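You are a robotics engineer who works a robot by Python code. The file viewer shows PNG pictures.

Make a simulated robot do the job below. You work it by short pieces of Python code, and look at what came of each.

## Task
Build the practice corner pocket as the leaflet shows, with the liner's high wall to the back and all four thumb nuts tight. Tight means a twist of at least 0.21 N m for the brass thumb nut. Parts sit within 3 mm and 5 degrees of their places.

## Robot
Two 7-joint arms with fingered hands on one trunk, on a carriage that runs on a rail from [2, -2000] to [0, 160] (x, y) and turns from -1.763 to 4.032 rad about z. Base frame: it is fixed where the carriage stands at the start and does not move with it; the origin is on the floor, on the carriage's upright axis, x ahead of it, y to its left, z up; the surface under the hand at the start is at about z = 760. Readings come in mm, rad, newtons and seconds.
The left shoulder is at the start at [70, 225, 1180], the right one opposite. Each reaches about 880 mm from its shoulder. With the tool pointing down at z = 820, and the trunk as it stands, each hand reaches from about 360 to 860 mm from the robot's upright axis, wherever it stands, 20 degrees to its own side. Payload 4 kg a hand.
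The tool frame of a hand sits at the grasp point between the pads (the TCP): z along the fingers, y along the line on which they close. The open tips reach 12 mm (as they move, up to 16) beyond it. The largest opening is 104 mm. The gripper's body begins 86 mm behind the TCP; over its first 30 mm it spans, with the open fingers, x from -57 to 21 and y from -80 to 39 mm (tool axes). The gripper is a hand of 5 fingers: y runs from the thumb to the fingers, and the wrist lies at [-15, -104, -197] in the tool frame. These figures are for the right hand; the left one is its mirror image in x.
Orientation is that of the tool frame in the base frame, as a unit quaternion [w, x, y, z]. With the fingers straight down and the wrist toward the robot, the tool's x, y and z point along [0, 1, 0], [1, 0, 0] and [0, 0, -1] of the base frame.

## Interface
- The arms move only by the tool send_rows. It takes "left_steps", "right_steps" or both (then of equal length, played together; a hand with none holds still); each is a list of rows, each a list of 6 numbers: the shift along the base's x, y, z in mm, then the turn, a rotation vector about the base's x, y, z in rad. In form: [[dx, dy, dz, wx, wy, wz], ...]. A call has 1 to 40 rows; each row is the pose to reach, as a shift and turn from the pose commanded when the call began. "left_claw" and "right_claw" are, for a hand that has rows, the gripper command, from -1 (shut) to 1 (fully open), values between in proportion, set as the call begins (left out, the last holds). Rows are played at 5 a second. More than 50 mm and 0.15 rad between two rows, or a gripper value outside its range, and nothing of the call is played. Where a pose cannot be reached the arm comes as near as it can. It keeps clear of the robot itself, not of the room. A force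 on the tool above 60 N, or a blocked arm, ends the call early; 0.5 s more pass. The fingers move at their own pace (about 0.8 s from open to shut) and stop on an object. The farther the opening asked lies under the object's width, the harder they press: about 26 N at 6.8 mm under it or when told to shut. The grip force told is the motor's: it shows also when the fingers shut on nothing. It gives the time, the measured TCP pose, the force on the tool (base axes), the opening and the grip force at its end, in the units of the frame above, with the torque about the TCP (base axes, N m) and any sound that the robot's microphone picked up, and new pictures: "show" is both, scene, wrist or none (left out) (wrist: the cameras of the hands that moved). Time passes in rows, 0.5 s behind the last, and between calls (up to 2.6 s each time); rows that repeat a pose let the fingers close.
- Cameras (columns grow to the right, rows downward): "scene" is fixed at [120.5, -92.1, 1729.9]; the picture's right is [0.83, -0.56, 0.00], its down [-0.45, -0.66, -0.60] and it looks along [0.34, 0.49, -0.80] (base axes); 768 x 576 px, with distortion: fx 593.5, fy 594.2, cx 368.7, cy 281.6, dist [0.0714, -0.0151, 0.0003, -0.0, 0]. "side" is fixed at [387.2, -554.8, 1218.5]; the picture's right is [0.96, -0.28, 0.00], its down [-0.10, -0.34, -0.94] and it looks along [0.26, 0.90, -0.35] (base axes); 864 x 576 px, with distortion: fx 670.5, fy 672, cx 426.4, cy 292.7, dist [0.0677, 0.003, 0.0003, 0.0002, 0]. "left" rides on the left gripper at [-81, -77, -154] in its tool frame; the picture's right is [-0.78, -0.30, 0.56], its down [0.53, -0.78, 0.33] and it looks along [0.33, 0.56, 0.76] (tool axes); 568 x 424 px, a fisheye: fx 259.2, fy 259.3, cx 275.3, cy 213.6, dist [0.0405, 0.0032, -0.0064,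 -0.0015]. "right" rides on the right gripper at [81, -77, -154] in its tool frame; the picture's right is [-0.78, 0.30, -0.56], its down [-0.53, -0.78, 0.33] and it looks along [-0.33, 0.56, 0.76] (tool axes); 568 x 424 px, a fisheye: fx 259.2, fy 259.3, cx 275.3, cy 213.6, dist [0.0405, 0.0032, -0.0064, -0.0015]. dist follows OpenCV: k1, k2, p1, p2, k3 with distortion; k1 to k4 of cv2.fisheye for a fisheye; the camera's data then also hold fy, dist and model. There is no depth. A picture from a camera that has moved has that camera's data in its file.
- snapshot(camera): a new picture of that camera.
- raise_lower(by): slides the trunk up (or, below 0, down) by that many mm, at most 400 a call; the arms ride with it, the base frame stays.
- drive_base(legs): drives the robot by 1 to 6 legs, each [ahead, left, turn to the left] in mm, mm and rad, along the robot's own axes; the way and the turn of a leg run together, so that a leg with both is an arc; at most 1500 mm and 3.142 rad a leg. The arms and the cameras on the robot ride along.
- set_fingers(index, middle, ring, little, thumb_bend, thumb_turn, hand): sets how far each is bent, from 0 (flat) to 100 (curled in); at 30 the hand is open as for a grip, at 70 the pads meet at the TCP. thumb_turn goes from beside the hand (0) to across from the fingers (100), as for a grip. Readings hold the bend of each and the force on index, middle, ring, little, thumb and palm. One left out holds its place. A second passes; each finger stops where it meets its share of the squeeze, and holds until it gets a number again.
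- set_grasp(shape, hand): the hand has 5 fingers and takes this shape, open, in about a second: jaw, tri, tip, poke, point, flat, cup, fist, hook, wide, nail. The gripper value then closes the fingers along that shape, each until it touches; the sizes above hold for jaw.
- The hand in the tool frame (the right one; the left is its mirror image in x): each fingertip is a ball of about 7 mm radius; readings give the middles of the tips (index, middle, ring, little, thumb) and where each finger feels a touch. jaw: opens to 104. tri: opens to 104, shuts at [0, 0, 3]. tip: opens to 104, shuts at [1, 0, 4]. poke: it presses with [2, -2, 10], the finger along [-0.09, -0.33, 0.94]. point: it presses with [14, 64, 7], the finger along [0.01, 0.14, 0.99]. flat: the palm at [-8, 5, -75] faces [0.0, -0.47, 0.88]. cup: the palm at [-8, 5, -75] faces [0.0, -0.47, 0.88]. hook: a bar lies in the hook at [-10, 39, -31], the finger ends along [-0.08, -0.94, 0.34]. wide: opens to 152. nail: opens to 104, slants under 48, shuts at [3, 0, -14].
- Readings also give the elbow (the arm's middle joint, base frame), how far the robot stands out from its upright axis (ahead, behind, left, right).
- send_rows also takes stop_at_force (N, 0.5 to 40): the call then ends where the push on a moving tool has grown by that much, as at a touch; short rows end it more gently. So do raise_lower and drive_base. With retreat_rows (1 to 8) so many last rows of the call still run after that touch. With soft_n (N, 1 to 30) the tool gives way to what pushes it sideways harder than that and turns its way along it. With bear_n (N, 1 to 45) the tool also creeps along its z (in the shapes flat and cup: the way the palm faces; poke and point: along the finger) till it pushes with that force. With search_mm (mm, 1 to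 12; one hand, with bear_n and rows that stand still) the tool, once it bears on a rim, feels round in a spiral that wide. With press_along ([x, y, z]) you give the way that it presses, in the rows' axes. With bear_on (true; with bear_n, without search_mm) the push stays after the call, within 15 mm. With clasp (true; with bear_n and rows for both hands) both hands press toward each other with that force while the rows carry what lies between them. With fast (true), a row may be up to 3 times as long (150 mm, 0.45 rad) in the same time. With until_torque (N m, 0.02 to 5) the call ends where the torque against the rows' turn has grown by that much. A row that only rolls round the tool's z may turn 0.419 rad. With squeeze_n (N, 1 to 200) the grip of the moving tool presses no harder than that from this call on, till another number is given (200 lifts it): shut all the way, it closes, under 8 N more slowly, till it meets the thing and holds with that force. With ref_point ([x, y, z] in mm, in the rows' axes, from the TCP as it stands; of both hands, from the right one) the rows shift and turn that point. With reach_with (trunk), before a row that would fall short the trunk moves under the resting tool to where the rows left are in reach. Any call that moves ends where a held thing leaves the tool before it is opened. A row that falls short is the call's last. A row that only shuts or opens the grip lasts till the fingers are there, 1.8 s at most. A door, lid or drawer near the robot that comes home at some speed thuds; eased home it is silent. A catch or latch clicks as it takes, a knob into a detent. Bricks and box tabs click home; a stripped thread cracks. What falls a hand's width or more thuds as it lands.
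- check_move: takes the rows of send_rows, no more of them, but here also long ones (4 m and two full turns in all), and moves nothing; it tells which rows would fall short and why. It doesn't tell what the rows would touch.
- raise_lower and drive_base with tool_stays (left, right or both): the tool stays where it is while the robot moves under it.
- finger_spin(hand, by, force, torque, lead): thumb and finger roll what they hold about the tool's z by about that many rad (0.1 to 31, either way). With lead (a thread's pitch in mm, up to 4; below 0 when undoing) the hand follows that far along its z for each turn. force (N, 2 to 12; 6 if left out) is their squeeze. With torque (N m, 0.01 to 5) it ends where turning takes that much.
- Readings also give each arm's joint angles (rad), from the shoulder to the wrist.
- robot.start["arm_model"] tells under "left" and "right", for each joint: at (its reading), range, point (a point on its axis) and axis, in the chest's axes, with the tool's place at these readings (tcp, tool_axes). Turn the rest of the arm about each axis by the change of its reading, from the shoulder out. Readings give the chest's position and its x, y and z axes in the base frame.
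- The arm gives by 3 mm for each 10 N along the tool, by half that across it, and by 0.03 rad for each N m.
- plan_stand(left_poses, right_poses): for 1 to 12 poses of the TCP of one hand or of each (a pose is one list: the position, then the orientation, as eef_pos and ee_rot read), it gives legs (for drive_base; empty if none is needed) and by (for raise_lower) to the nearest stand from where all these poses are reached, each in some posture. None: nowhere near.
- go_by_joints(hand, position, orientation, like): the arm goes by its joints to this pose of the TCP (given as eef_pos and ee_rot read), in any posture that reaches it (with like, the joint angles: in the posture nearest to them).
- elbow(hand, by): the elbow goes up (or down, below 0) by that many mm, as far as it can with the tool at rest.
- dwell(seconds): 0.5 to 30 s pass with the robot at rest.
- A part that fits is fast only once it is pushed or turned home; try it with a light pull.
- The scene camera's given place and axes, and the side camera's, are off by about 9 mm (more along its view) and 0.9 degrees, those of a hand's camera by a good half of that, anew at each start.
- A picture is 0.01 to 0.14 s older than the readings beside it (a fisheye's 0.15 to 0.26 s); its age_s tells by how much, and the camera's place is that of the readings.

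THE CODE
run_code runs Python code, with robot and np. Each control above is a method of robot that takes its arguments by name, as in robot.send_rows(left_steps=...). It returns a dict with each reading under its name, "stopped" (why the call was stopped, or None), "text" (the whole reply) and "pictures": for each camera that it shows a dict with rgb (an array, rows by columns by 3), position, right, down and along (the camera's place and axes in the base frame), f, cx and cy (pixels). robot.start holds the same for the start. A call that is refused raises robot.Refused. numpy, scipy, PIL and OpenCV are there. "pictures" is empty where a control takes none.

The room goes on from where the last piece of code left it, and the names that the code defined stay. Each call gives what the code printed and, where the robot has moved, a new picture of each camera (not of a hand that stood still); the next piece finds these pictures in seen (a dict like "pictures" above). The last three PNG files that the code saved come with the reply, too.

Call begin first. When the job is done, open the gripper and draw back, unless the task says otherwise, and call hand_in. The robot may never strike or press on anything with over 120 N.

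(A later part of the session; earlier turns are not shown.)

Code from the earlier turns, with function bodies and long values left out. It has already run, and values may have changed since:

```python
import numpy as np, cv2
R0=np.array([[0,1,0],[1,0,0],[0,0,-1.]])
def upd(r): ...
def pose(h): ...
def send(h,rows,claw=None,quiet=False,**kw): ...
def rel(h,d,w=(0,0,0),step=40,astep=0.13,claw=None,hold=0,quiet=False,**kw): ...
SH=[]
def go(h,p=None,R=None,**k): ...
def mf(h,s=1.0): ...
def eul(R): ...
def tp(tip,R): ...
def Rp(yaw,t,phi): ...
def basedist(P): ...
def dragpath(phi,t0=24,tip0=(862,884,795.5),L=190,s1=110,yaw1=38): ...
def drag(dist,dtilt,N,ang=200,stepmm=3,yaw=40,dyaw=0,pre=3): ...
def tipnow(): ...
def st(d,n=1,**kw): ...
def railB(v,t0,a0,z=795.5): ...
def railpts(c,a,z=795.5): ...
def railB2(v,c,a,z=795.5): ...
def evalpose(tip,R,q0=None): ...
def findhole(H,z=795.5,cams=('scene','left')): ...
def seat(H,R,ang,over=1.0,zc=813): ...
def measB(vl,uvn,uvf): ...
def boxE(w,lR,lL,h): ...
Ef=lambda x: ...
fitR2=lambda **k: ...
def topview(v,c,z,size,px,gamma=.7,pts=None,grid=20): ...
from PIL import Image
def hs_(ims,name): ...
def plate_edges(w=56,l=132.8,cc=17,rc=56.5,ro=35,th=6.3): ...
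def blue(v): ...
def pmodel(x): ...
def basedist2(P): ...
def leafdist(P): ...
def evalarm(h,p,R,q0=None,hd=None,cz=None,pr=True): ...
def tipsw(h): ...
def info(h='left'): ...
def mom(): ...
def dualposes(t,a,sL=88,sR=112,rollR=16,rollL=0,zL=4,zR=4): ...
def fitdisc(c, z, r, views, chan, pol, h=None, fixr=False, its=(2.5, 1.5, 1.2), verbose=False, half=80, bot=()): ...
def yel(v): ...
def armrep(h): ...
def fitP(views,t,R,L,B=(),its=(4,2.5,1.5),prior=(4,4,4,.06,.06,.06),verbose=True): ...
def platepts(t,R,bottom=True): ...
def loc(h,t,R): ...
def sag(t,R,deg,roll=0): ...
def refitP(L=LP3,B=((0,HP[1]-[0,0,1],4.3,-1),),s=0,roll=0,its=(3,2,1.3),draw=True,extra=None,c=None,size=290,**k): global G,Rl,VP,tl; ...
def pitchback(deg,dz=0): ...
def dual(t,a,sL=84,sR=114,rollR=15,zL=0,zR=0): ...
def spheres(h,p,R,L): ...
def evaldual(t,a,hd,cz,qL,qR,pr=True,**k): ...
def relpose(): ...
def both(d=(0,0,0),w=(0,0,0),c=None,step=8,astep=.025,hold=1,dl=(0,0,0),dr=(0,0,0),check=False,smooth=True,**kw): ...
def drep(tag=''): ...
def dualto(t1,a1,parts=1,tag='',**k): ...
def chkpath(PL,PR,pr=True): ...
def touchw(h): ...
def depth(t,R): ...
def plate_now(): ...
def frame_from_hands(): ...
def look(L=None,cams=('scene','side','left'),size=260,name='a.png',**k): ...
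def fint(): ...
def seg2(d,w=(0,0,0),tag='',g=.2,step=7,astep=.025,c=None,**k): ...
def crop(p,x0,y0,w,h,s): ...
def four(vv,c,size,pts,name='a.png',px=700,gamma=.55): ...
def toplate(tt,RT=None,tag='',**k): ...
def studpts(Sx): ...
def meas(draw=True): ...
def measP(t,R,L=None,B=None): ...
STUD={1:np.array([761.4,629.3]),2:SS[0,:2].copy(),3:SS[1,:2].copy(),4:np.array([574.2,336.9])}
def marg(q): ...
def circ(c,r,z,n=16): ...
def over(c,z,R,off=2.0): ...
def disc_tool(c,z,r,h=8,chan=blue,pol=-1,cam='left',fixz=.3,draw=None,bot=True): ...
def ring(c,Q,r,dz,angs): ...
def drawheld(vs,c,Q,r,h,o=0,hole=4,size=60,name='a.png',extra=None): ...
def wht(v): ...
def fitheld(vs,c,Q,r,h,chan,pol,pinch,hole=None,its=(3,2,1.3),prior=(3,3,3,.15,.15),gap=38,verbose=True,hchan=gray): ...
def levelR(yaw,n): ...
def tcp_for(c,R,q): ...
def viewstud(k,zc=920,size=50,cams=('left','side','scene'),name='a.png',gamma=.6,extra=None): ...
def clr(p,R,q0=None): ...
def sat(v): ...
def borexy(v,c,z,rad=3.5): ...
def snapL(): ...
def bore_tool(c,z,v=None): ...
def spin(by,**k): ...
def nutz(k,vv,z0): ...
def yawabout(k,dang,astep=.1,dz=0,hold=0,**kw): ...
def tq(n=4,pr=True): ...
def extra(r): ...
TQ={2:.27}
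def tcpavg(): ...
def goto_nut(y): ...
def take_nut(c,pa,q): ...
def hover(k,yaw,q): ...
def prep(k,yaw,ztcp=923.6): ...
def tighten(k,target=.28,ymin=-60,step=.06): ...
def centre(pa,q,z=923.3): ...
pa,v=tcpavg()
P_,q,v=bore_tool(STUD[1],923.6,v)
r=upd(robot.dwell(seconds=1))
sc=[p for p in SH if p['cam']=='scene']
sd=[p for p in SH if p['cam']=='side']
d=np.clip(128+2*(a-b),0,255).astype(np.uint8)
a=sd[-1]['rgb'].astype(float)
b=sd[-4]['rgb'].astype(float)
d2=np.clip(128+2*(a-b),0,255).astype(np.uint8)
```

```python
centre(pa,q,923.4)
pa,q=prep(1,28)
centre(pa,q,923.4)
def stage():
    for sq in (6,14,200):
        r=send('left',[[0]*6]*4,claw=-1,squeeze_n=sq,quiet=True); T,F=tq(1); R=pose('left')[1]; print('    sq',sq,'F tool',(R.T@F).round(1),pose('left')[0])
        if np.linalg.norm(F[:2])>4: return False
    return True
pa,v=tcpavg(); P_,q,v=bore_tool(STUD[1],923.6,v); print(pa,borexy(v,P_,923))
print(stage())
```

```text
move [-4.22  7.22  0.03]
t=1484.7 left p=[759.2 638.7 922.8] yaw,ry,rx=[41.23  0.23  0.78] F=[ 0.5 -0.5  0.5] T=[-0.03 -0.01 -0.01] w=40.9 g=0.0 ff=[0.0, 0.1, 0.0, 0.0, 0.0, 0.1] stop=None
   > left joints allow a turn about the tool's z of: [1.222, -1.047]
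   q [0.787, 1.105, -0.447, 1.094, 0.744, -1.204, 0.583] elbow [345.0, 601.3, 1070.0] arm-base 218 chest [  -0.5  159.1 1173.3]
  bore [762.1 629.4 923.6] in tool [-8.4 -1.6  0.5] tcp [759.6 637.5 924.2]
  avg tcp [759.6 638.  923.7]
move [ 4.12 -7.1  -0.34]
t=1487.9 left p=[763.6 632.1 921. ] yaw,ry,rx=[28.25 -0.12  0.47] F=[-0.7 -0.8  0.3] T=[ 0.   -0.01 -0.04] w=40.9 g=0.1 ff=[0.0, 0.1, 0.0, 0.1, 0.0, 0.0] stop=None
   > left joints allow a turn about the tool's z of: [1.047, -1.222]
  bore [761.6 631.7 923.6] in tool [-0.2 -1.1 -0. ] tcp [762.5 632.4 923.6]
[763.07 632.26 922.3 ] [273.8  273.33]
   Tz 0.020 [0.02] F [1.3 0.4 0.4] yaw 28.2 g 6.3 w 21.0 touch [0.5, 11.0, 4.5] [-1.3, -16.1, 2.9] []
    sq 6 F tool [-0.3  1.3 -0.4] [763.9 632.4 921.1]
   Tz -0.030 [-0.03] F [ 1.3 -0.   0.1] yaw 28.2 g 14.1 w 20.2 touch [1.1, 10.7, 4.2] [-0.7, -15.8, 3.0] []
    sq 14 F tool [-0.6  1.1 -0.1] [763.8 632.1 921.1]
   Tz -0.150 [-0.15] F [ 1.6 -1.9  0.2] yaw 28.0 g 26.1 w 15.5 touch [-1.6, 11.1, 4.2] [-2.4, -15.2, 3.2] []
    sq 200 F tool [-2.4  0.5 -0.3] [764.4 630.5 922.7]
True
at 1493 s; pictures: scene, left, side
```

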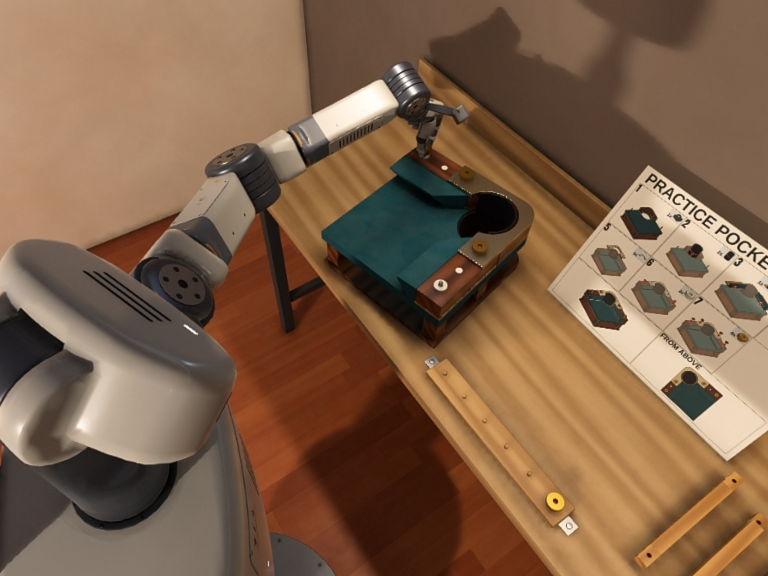

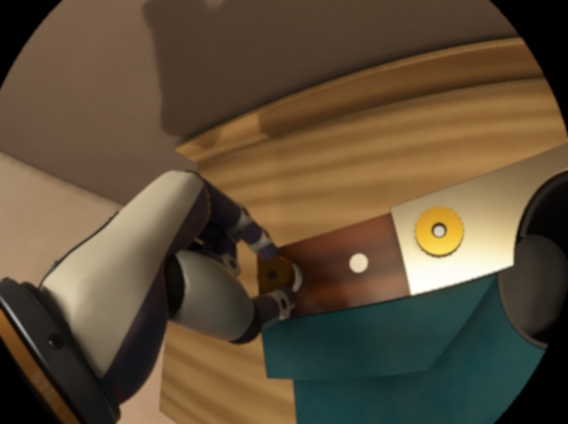

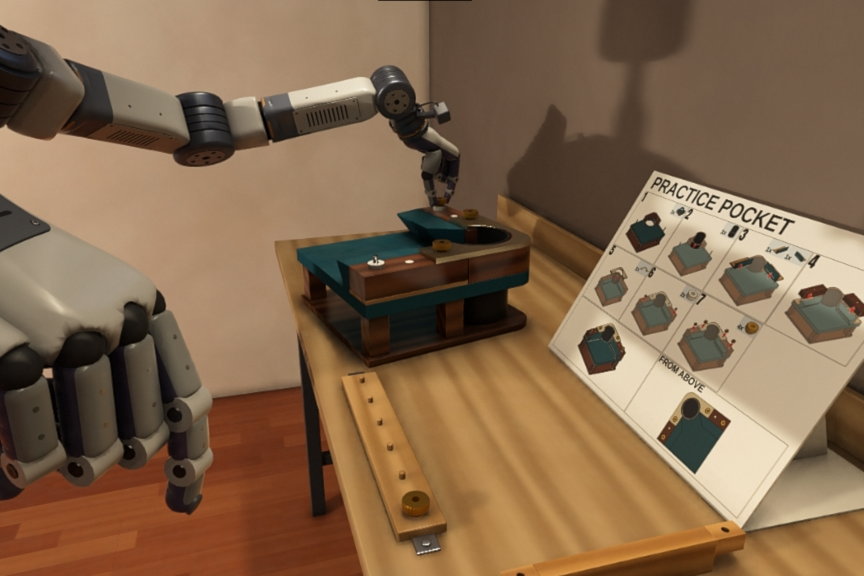

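```python
def turn(k,target=.28,ymin=-60,step=.06):
    T=np.zeros(3)
    while True:
        r=yawabout(k,-step,hold=1,quiet=True); ex=extra(r)
        if ex: print(ex)
        T,F=tq(2 if T[2]<.2 else 5)
        if r['stopped'] or T[2]>target or eul(pose('left')[1]@R0.T)[0]<ymin or np.linalg.norm(F)>8: return T[2]
TQ[1]=turn(1,ymin=-26)
```

```text
Tz -0.035 [-0.05, -0.02] F [ 0.7 -2.  -0.1] yaw 24.5 g 26.1 w 15.4 touch [-0.9, 11.6, 3.3] [-2.1, -15.0, 3.6] []
   Tz 0.010 [-0.02, 0.04] F [ 0.4 -2.9 -0. ] yaw 21.6 g 26.1 w 15.4 touch [-1.9, 11.2, 3.8] [-1.7, -15.2, 2.8] []
   Tz 0.140 [0.11, 0.17] F [ 2.  -1.5  0.4] yaw 18.1 g 26.0 w 15.4 touch [-1.2, 11.3, 3.7] [-2.6, -15.0, 3.4] []
   Tz 0.165 [0.16, 0.17] F [ 2.6 -2.1  0.4] yaw 14.7 g 26.3 w 15.7 touch [-0.5, 11.1, 3.9] [-1.1, -15.1, 2.4] []
   Tz 0.165 [0.17, 0.16] F [ 0.5 -3.2  0.1] yaw 11.3 g 26.0 w 15.8 touch [-1.0, 11.1, 3.4] [-0.9, -15.3, 2.4] []
   Tz 0.180 [0.18, 0.18] F [ 0.3 -3.5  0.3] yaw 7.7 g 26.0 w 15.8 touch [-0.9, 10.9, 3.3] [0.9, -14.7, 3.6] []
   Tz 0.195 [0.2, 0.19] F [ 0.3 -3.8  0.2] yaw 4.5 g 26.3 w 15.8 touch [-1.4, 10.0, 3.8] [0.1, -15.4, 2.9] []
   Tz 0.175 [0.19, 0.16] F [ 0.5 -4.1  0.1] yaw 0.8 g 26.2 w 15.8 touch [-0.6, 11.6, 4.3] [0.4, -15.5, 3.4] []
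   Tz 0.215 [0.19, 0.24] F [ 0.  -3.9  0.3] yaw -2.4 g 26.0 w 15.7 touch [-0.9, 10.7, 4.4] [0.7, -14.3, 2.8] []
   Tz 0.220 [0.23, 0.22, 0.21, 0.21, 0.23] F [ 0.4 -3.4 -0.3] yaw -5.9 g 25.4 w 15.7 touch [-0.8, 11.0, 4.2] [0.3, -15.0, 3.5] []
   Tz 0.236 [0.25, 0.22, 0.21, 0.27, 0.23] F [ 0.4 -3.2  0.1] yaw -9.7 g 26.0 w 15.7 touch [-0.6, 11.2, 3.9] [0.2, -14.6, 2.9] []
   Tz 0.246 [0.24, 0.24, 0.27, 0.22, 0.26] F [-0.2 -3.4  0. ] yaw -12.7 g 26.7 w 16.1 touch [-1.4, 11.0, 3.8] [-0.1, -15.5, 2.5] []
   Tz 0.248 [0.28, 0.18, 0.25, 0.25, 0.28] F [-0.1 -3.4 -0.2] yaw -16.3 g 25.9 w 16.1 touch [-0.5, 10.0, 3.9] [0.1, -14.8, 2.8] []
   Tz 0.296 [0.27, 0.29, 0.33, 0.32, 0.27] F [-0.  -3.6 -0. ] yaw -19.7 g 25.7 w 16.1 touch [-1.6, 11.0, 3.9] [-0.3, -16.4, 2.8] []
at 1523 s; pictures: scene, left, side
```

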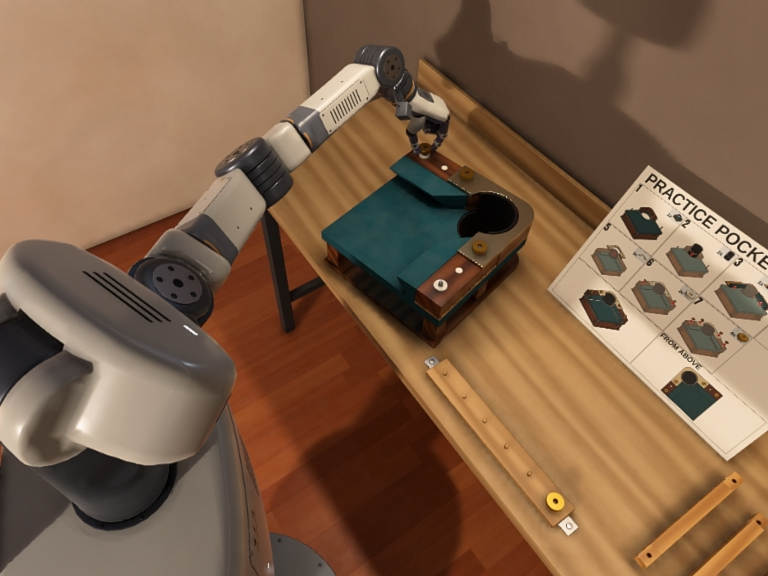

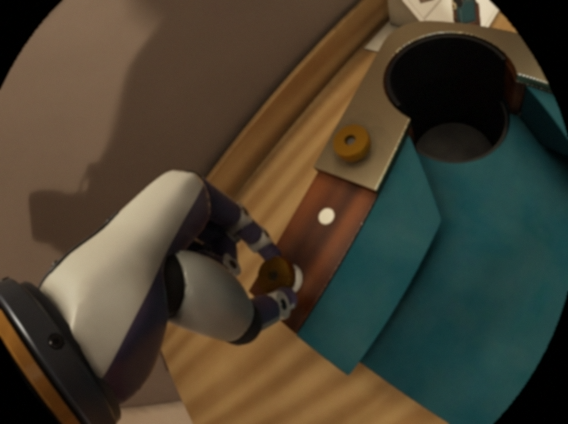

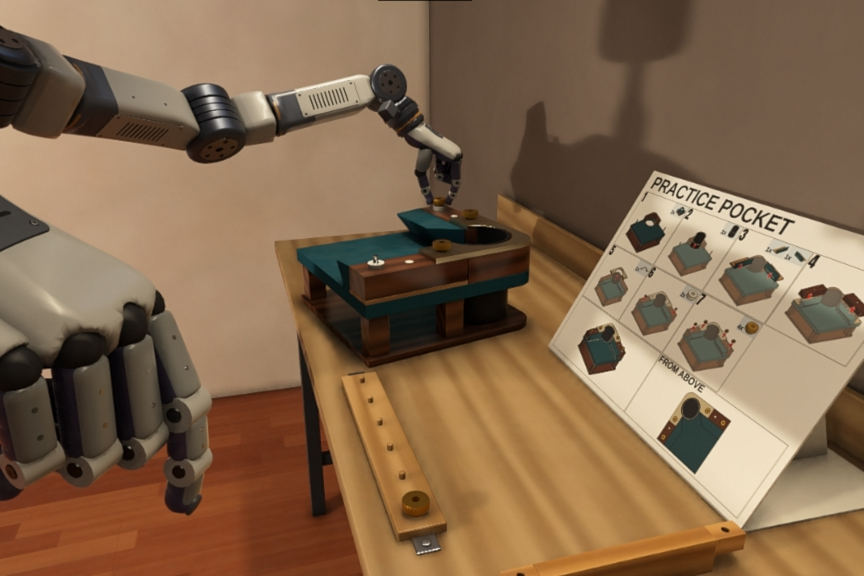

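```python
r=yawabout(1,-.07,astep=.04,hold=1,quiet=True); T,F=tq(8); TQ[1]=T[2]
r=send('left',[[0]*6]*3,claw=-.15,squeeze_n=200); T,F=tq(2)
r=rel('left',[-8,-5,55],step=10,hold=1)
vv=viewstud(1,918,size=50,name='b.png')
c,pa=goto_nut(-30); print(pa)
P_,q,v=bore_tool(c,786.7)
```

```text
Tz 0.268 [0.28, 0.28, 0.3, 0.25, 0.27, 0.27, 0.23, 0.26] F [-1.1 -2.8  0. ] yaw -23.4 g 25.5 w 16.2 touch [-1.0, 10.4, 4.6] [-0.7, -16.3, 2.9] []
t=1529.2 left p=[764.8 630.4 924.1] yaw,ry,rx=[-23.83  -0.06   0.51] F=[ 0.5 -0.7  0.3] T=[ 0.03 -0.02  0.01] w=44.4 g=0.0 ff=[0.1, 0.0, 0.0, 0.0, 0.0, 0.0] stop=None
   > left joints allow a turn about the tool's z of: [0.175, -2.094]
   Tz -0.005 [-0.02, 0.01] F [ 0.1  0.2 -0.2] yaw -23.8 g 0.0 w 44.4 touch None None []
t=1531.9 left p=[754.8 624.5 977.7] yaw,ry,rx=[-23.83  -0.06   0.51] F=[-0.3 -0.7 -0.3] T=[ 0.01  0.01 -0.01] w=44.4 g=0.1 ff=[0.0, 0.0, 0.1, 0.1, 0.0, 0.1] stop=None
   > left joints allow a turn about the tool's z of: [0.349, -2.269]
left right dir [ 0.48 -0.88]
side right dir [ 0.95 -0.3 ]
scene right dir [ 0.75 -0.66]
   q [0.808, 0.215, -1.126, 1.632, 0.253, -1.489, 1.07] elbow [387.2, 330.1, 949.7] arm-base 160 chest [  -0.2  159.  1173.1]
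  bore [529.8 -32.1 786.7] in tool [-1.4  0.2 19.6] tcp [530.1 -30.8 806.4]
[530.74 -30.44 806.63]
  bore [529.7 -32.1 786.7] in tool [-1.4  0.1 19.6] tcp [530.1 -30.8 806.4]
at 1538 s; pictures: scene, left, side, b.png
```

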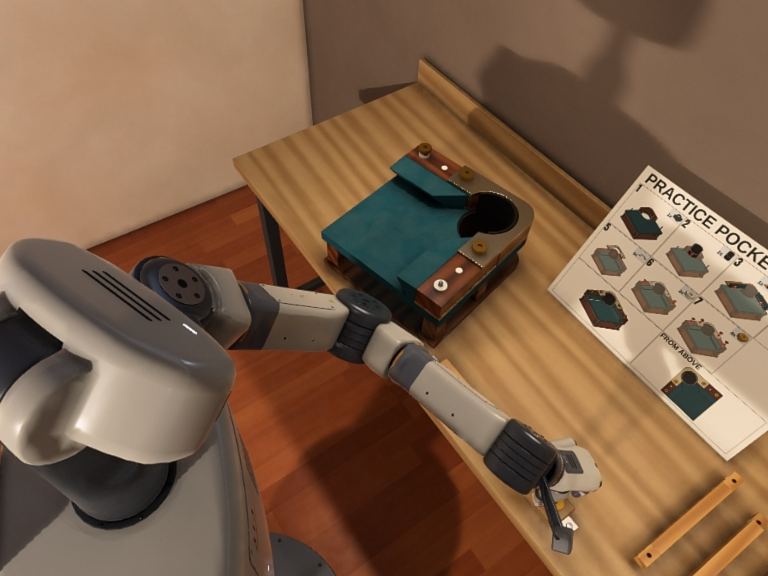

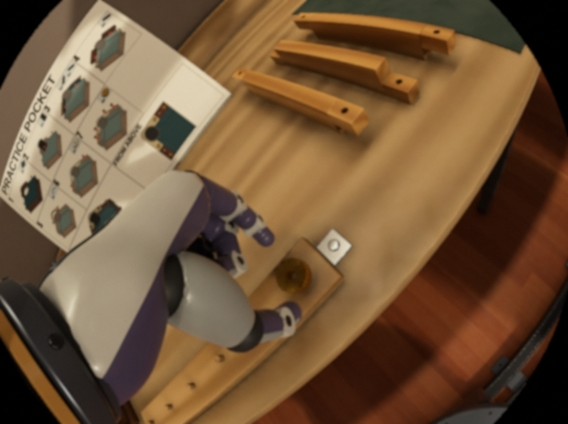

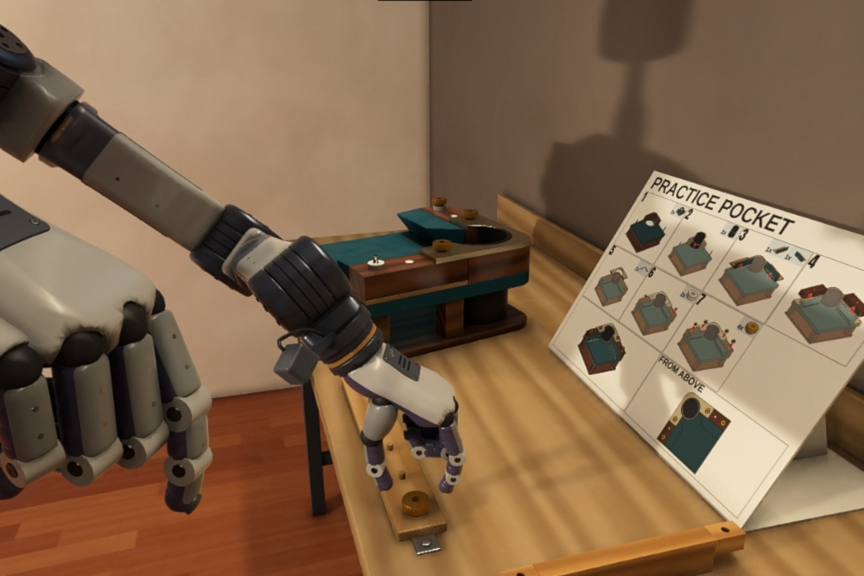

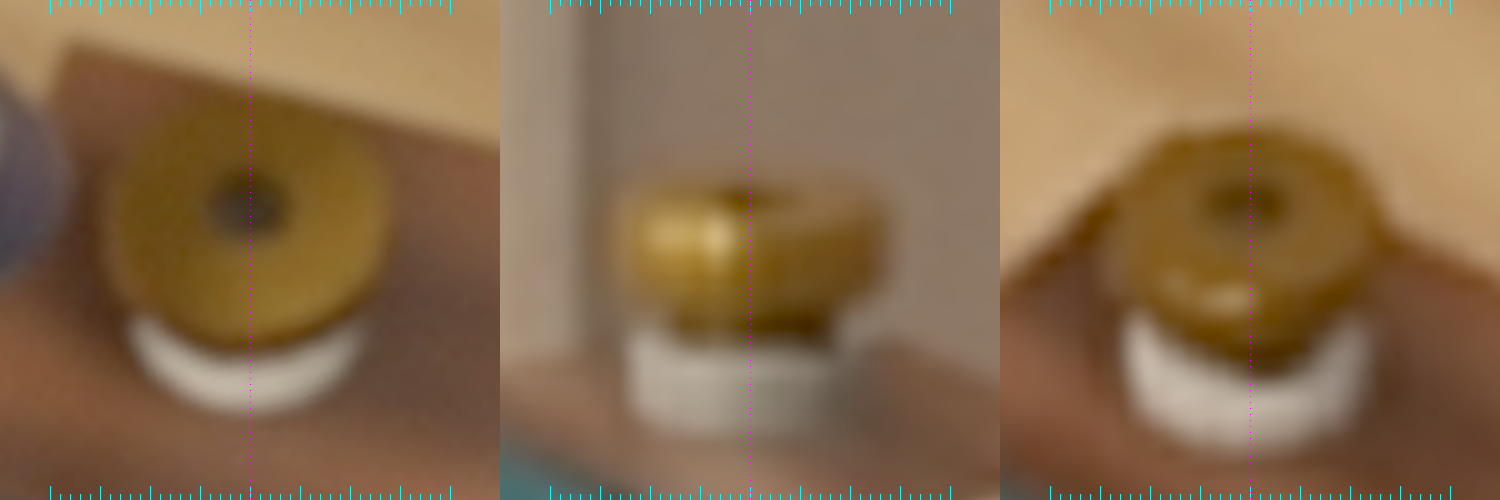

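```python
q4=take_nut(c,pa,q)
```

```text
move [  1.09  -1.93 -20.33]
  bore [529.3 -30.  786.7] in tool [-0.3 -2.3 -1.5] tcp [531.5 -30.5 785.2]
t=1542.7 left p=[532.9 -31.6 786.2] yaw,ry,rx=[-19.95   0.12   0.23] F=[0.3 0.4 0.4] T=[ 0.    0.03 -0.02] w=21.2 g=8.1 ff=[7.4, 0.0, 0.0, 0.0, 7.4, 0.0] stop=None
   > left joints allow a turn about the tool's z of: [2.618, -1.222]
   tips [-0.4, 14.6, 3.7] [0.2, -20.8, 3.0] touch [[-0.4, 11.2, 3.9], [0.3, -15.4, 3.1]]
t=1545.1 left p=[531.9 -31.  822.8] yaw,ry,rx=[-19.95   0.12   0.23] F=[-0.1  0.6 -0.9] T=[-0.02  0.01  0.02] w=21.4 g=7.7 ff=[7.3, 0.1, 0.1, 0.0, 7.4, 0.0] stop=None
   > left joints allow a turn about the tool's z of: [2.793, -0.873]
   tips [-0.4, 14.6, 3.7] [0.0, -19.6, 1.5] touch [[0.1, 10.5, 4.4], [0.4, -15.3, 2.6]]
  bore [531.2 -30.9 824.3] in tool [ 0.2 -1.2 -0.5] tcp [532.2 -31.5 823.8]
at 1545 s; pictures: scene, left, side, a.png
```

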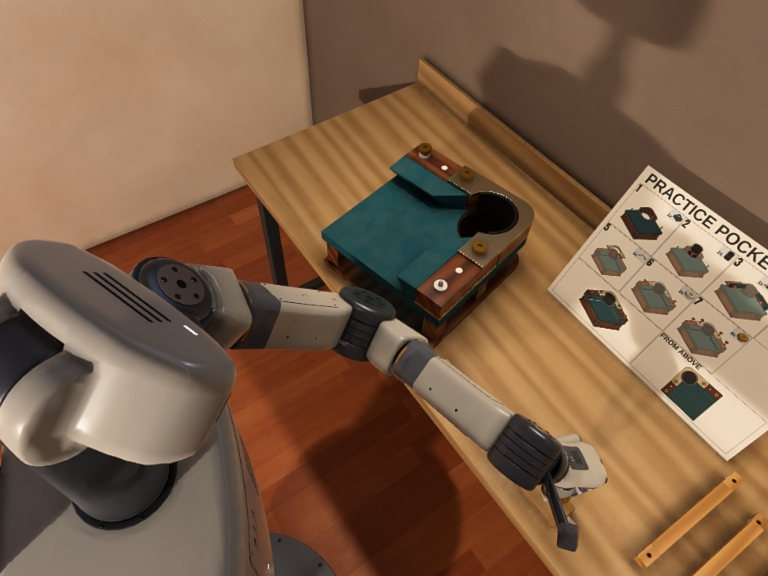

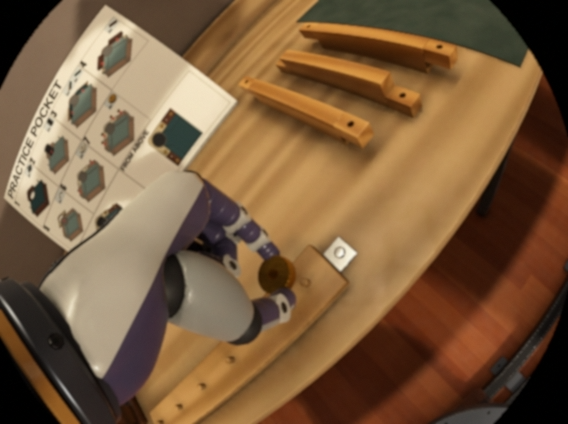

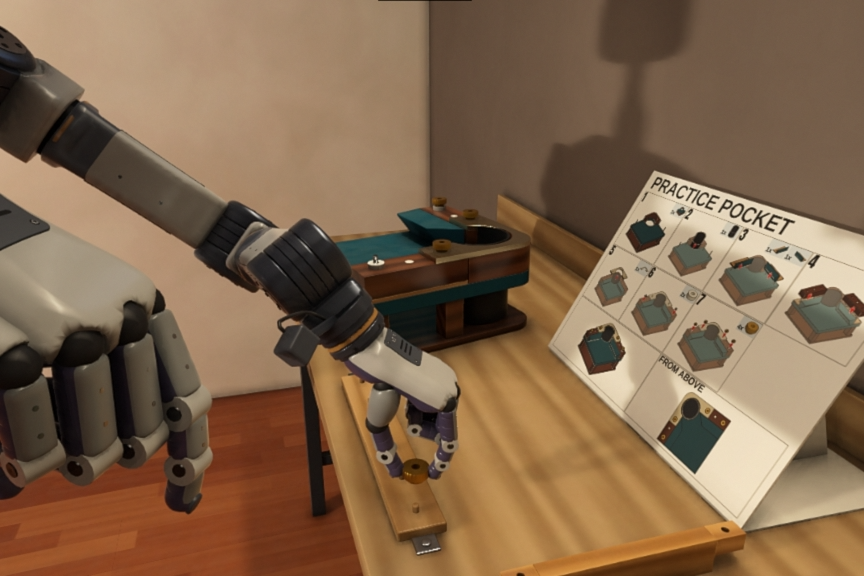

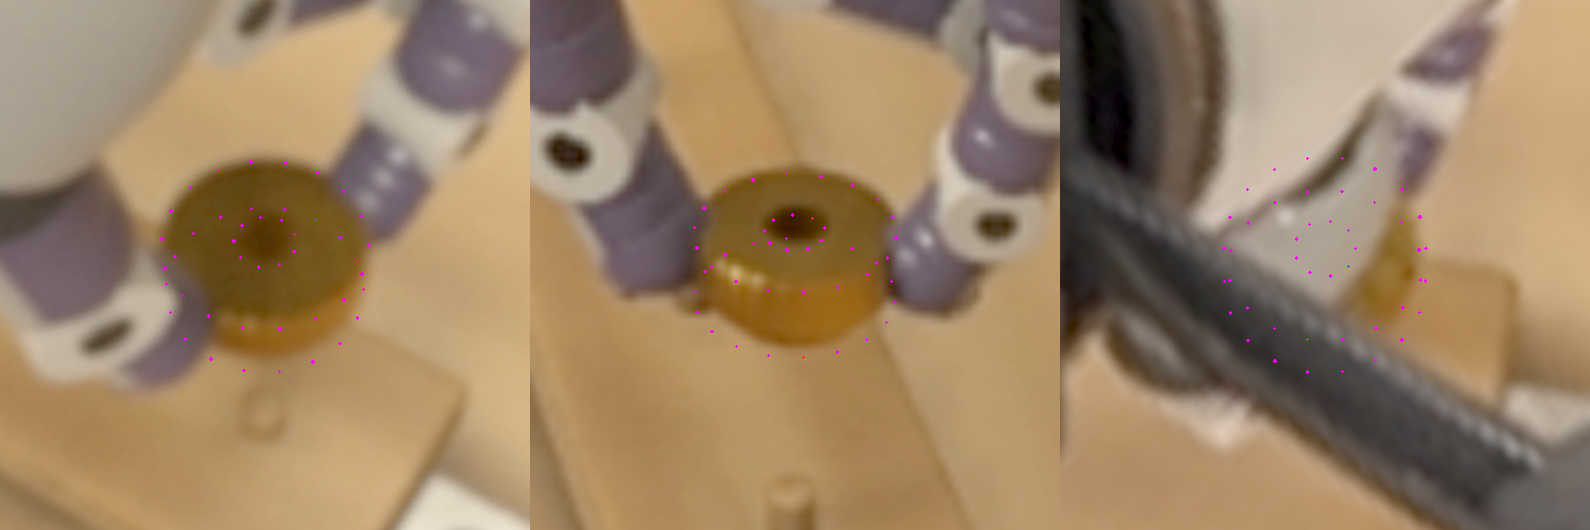

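```python
vv=hover(4,-45,np.array([0,-2,-1.2]))
```

```text
t=1551.1 left p=[574.1 335.9 939.4] yaw,ry,rx=[-45.08   0.13  -0.32] F=[ 0.1  0.4 -1.3] T=[ 0.   -0.01 -0.02] w=21.7 g=7.9 ff=[7.3, 0.0, 0.0, 0.0, 7.5, 0.1] stop=None
   > left joints allow a turn about the tool's z of: [3.142, -2.618]
   q [0.415, 1.267, -0.353, 2.016, 1.319, -1.115, 0.059] elbow [285.5, 640.7, 1080.9] arm-base 230 chest [   0.7  159.5 1171. ]
   tips [-0.4, 14.6, 3.7] [0.5, -20.7, 3.5] touch [[0.5, 10.3, 3.8], [-0.4, -16.2, 2.9]]
left right dir [ 0.11 -0.99]
side right dir [ 0.98 -0.2 ]
scene right dir [ 0.69 -0.72]
at 1551 s; pictures: scene, left, side, a.png
```

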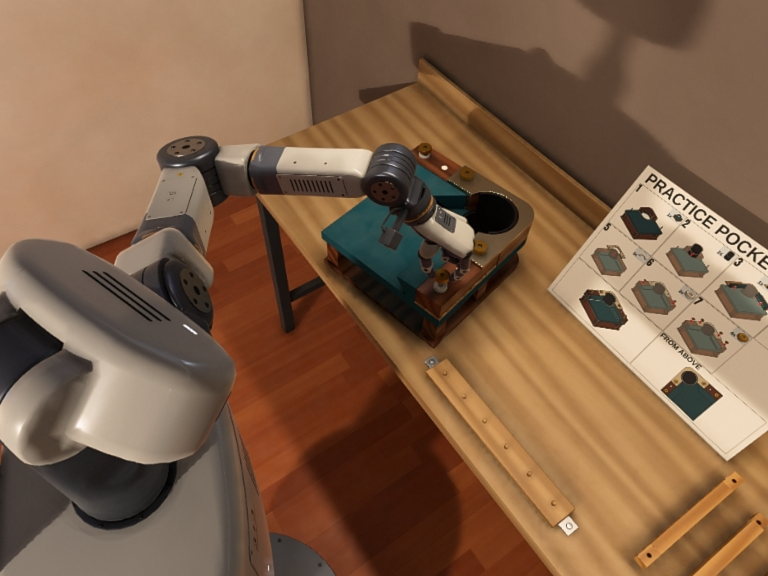

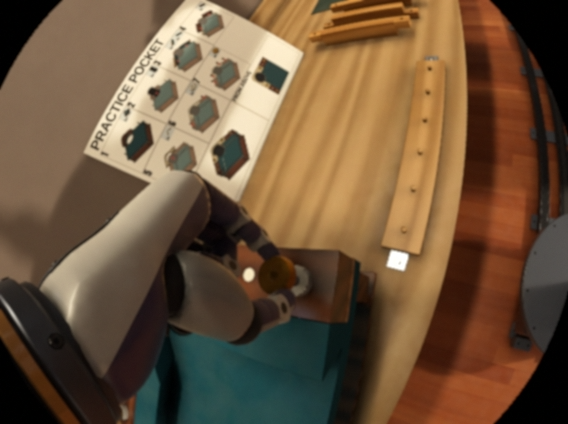

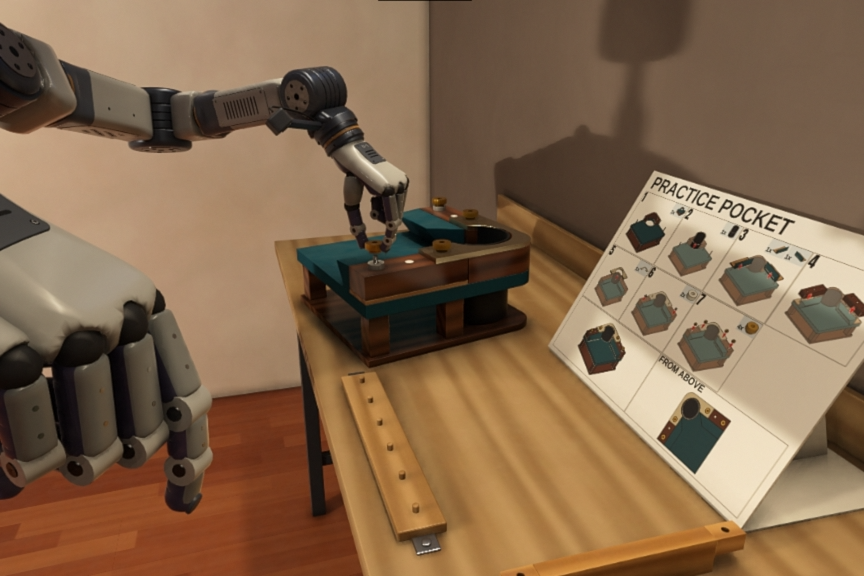

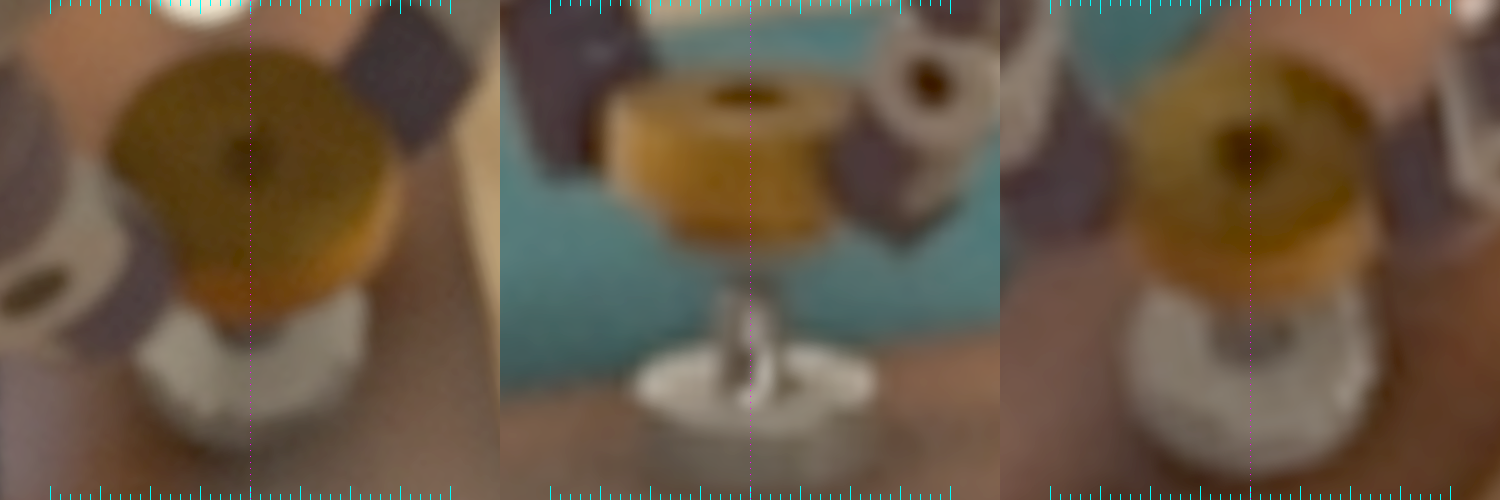

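```python
r=rel('left',[.4,.5,-3],step=2,hold=2,quiet=True)
vv=viewstud(4,922,size=50,name='b.png')
r=rel('left',[0,0,-13],step=.8,hold=1,stop_at_force=2.2); info('left'); mf('left',.6)
vv=viewstud(4,922,size=50); nutz(4,vv,928.5)
```

```text
left right dir [ 0.09 -1.  ]
side right dir [ 0.98 -0.2 ]
scene right dir [ 0.69 -0.72]
t=1555.7 left p=[574.4 336.6 929.2] yaw,ry,rx=[-45.08   0.13  -0.32] F=[1.5 0.1 0.4] T=[ 0.02 -0.03 -0.01] w=22.2 g=8.3 ff=[7.6, 0.0, 0.0, 0.0, 7.7, 0.0] stop=stopped in row 16 (left hand): the force on the tool changed by as much as was asked; the commanded pose now lies on the row's line, as far along as the tool got
   > left joints allow a turn about the tool's z of: [3.142, -2.618]
   > stopped in row 16 (left hand): the force on the tool changed by as much as was asked; the commanded pose now lies on the row's line, as far along as the tool got
   tips [-1.0, 14.8, 4.0] [0.5, -20.7, 3.5] touch [[-1.4, 10.9, 4.5], [-0.4, -15.3, 3.0]]
  mean F [-0.24, 0.31, 0.83] T [0.01, -0.02, -0.06] p [574.6, 336.7, 929.3]
left right dir [ 0.11 -0.99]
side right dir [ 0.98 -0.2 ]
scene right dir [ 0.69 -0.72]
  nut top ['side z=928.9 (0.18 px)', 'scene z=927.2 (0.07 px)']
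at 1556 s; pictures: scene, left, side, b.png, a.png
```

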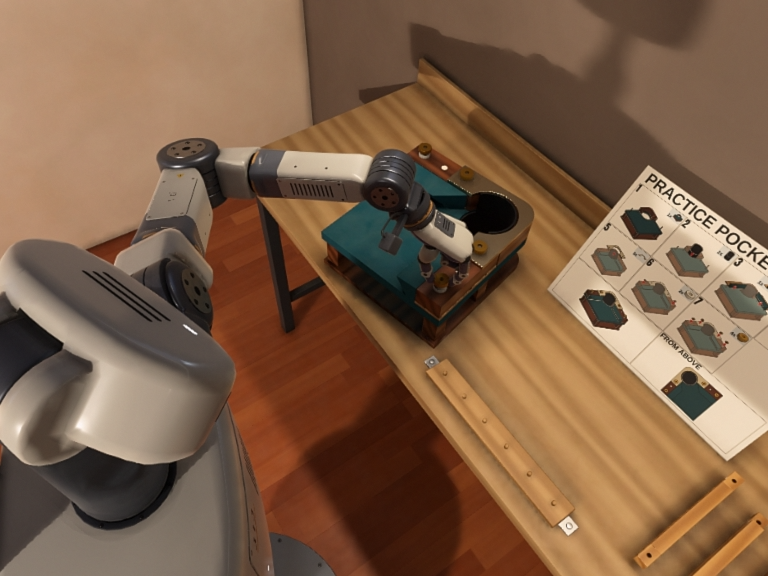

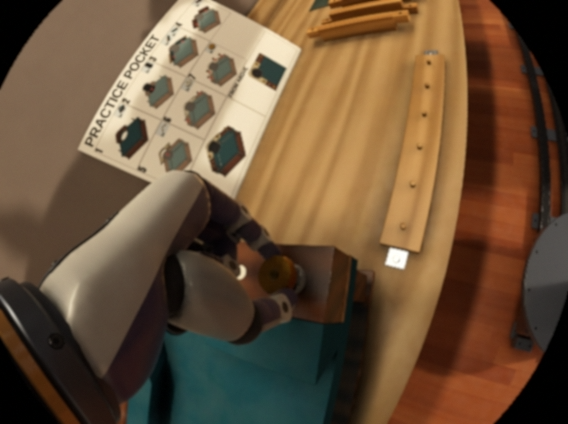

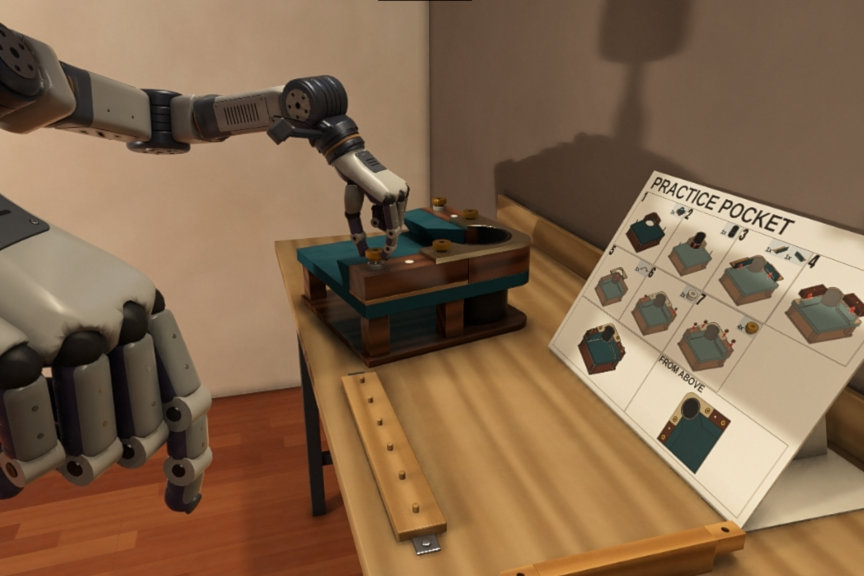

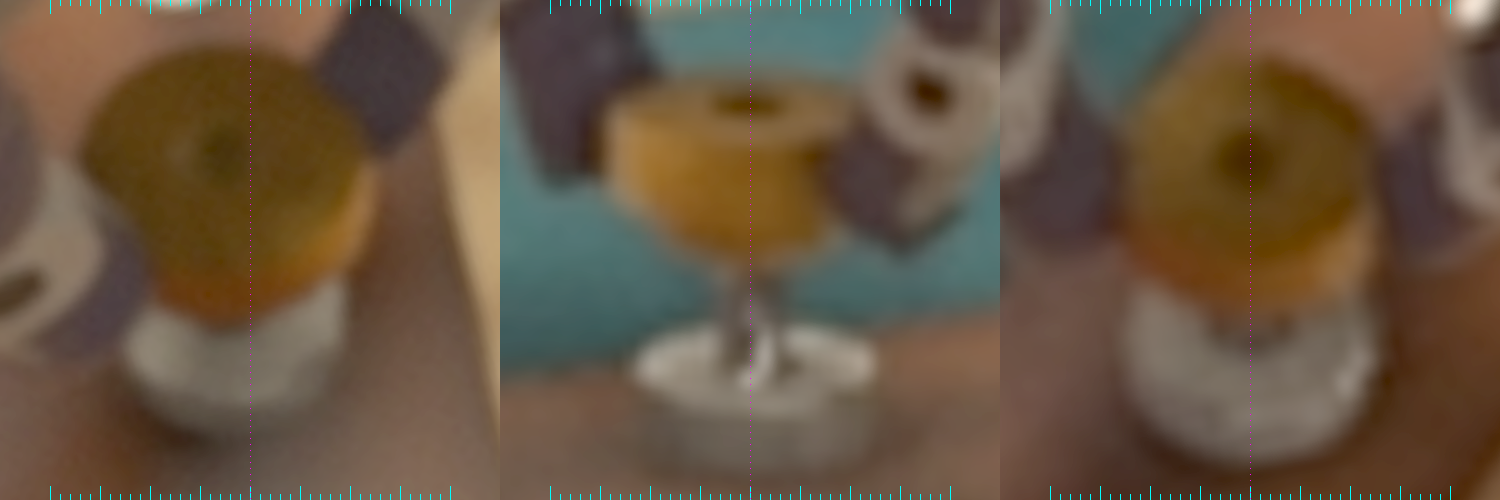

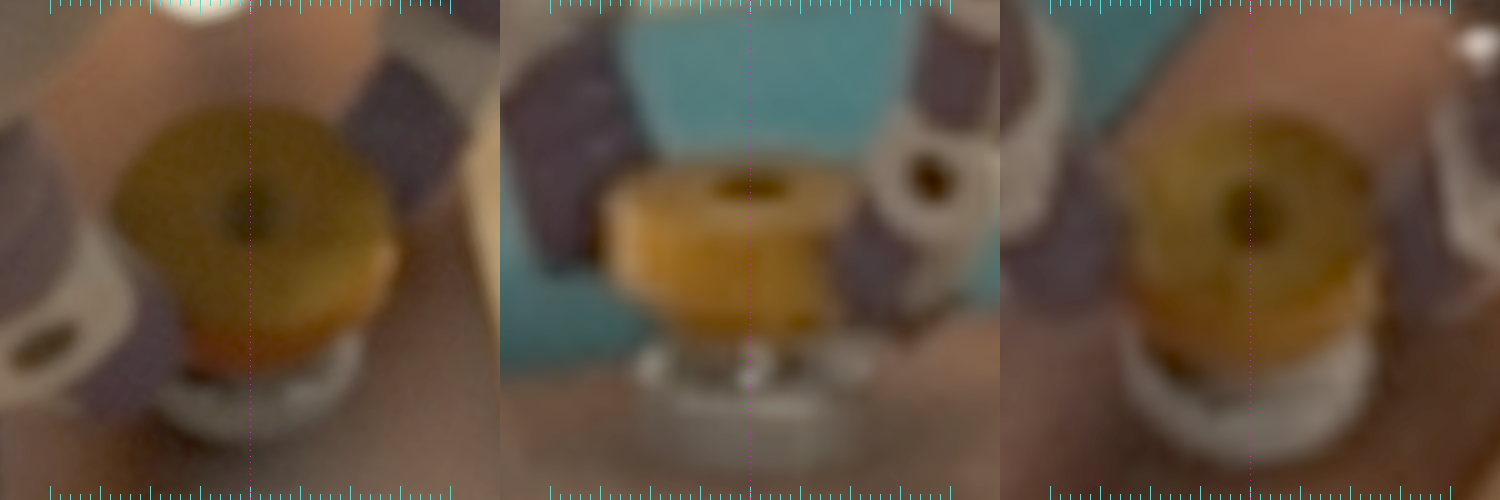

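```python
import inspect
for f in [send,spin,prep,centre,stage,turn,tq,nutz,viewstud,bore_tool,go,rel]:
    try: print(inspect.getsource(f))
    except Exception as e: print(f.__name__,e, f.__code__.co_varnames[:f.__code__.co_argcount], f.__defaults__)
print(pose('left'))
```

```text
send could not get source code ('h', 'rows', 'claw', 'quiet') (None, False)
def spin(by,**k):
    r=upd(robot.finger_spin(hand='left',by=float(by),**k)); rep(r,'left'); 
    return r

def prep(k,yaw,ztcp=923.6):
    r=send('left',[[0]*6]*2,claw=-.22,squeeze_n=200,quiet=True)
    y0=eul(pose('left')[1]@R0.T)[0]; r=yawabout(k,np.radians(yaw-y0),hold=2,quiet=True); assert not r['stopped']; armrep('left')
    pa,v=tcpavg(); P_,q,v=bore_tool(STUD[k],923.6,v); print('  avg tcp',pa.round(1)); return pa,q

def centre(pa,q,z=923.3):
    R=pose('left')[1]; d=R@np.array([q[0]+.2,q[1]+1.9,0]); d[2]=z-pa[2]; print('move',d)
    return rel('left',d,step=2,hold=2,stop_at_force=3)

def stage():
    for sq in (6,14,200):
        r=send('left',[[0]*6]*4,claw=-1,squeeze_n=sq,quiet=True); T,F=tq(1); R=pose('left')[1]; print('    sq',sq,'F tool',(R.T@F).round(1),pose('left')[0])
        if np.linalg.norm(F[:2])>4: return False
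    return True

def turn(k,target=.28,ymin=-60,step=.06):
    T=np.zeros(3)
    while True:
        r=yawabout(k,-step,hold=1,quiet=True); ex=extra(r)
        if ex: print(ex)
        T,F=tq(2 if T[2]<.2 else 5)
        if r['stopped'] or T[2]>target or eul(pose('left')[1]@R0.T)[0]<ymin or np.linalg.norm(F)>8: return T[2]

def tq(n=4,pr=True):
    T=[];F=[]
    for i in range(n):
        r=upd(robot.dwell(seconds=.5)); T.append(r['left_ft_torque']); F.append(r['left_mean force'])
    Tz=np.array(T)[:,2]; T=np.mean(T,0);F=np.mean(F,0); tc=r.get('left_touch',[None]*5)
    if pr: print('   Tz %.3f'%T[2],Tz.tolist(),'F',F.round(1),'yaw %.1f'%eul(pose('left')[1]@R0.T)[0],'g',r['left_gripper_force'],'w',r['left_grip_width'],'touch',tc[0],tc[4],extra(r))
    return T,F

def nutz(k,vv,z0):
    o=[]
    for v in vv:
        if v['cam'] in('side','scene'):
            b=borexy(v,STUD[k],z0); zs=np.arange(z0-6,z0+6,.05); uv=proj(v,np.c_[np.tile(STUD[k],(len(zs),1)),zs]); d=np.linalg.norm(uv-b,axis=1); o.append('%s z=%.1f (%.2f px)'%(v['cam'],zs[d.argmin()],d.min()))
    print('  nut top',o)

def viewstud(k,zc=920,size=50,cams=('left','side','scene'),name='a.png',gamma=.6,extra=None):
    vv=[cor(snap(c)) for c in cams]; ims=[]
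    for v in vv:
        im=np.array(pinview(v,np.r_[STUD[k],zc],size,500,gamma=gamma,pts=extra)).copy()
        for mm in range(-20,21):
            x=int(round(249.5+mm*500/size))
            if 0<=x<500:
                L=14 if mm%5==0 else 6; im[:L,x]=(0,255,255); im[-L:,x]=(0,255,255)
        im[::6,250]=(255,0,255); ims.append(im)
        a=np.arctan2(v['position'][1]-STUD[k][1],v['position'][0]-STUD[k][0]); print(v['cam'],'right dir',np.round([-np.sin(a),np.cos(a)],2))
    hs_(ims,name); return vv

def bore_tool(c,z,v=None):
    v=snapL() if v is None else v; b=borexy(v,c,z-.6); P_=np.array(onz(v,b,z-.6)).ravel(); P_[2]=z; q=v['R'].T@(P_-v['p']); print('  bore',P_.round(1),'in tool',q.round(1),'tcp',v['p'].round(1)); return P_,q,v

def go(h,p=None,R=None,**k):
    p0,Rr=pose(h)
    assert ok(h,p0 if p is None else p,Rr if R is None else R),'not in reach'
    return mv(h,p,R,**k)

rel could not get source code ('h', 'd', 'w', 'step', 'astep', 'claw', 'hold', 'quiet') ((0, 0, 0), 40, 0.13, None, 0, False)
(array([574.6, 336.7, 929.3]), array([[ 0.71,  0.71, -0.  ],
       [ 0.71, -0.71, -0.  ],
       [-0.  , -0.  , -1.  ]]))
at 1556 s; pictures: none, as the robot has not moved
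```

```python
r=send('left',[[0]*6]*4,bear_n=2.)
r=spin(6.3,lead=1.4,torque=.15,force=6)
print(r['text'][:600])
vv=viewstud(4,922); nutz(4,vv,927)
```

```text
t=1557.2 left p=[574.6 336.7 929.3] yaw,ry,rx=[-45.08   0.09  -0.21] F=[0.6 1.1 2.3] T=[ 0.02  0.06 -0.02] w=21.1 g=8.8 ff=[7.4, 0.0, 0.0, 0.1, 7.3, 0.1] stop=None
   > left joints allow a turn about the tool's z of: [3.142, -2.618]
t=1579.7 left p=[576.5 337.2 926.5] yaw,ry,rx=[-45.08   0.09  -0.21] F=[-0.1  0.  -0.4] T=[-0.01 -0.01  0.02] w=30.8 g=0.1 ff=[0.0, 0.0, 0.1, 0.0, 0.0, 0.0] stop=None
   > fingers rolled: 6.266
   > strokes: 11
time: 1579.7
left_eef_pos: [576.5, 337.2, 926.5]
left_ee_rot: [0.0, 0.924, 0.382, -0.002]
left_force: [-0.1, 0.0, -0.4]
left_ft_torque: [-0.01, -0.01, 0.02]
left_grip_width: 30.8
left_gripper_force: 0.1
left_shape: tip
left_bend: [59.0, 95.0, 97.0, 99.0, 57.0, 100.0]
left_finger forces: [0.0, 0.0, 0.1, 0.0, 0.0, 0.0]
left_fingertips: [[0.1, 19.9, 4.0], [7.4, -3.3, -50.8], [24.6, -5.9, -59.1], [36.4, -6.9, -65.7], [-1.0, -25.2, 2.7]]
left_joint angles: [0.386, 1.262, -0.36, 2.007, 1.302, -1.084, 0.052]
left_elbow: [285.7, 642.7, 1076.1]
right_eef_pos: [318.3, -284.9, 1038.9]
right_ee_rot: [-0.0
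left right dir [ 0.11 -0.99]
side right dir [ 0.98 -0.2 ]
scene right dir [ 0.69 -0.72]
  nut top ['side z=927.1 (0.25 px)', 'scene z=925.7 (0.13 px)']
at 1580 s; pictures: scene, left, side, a.png
```

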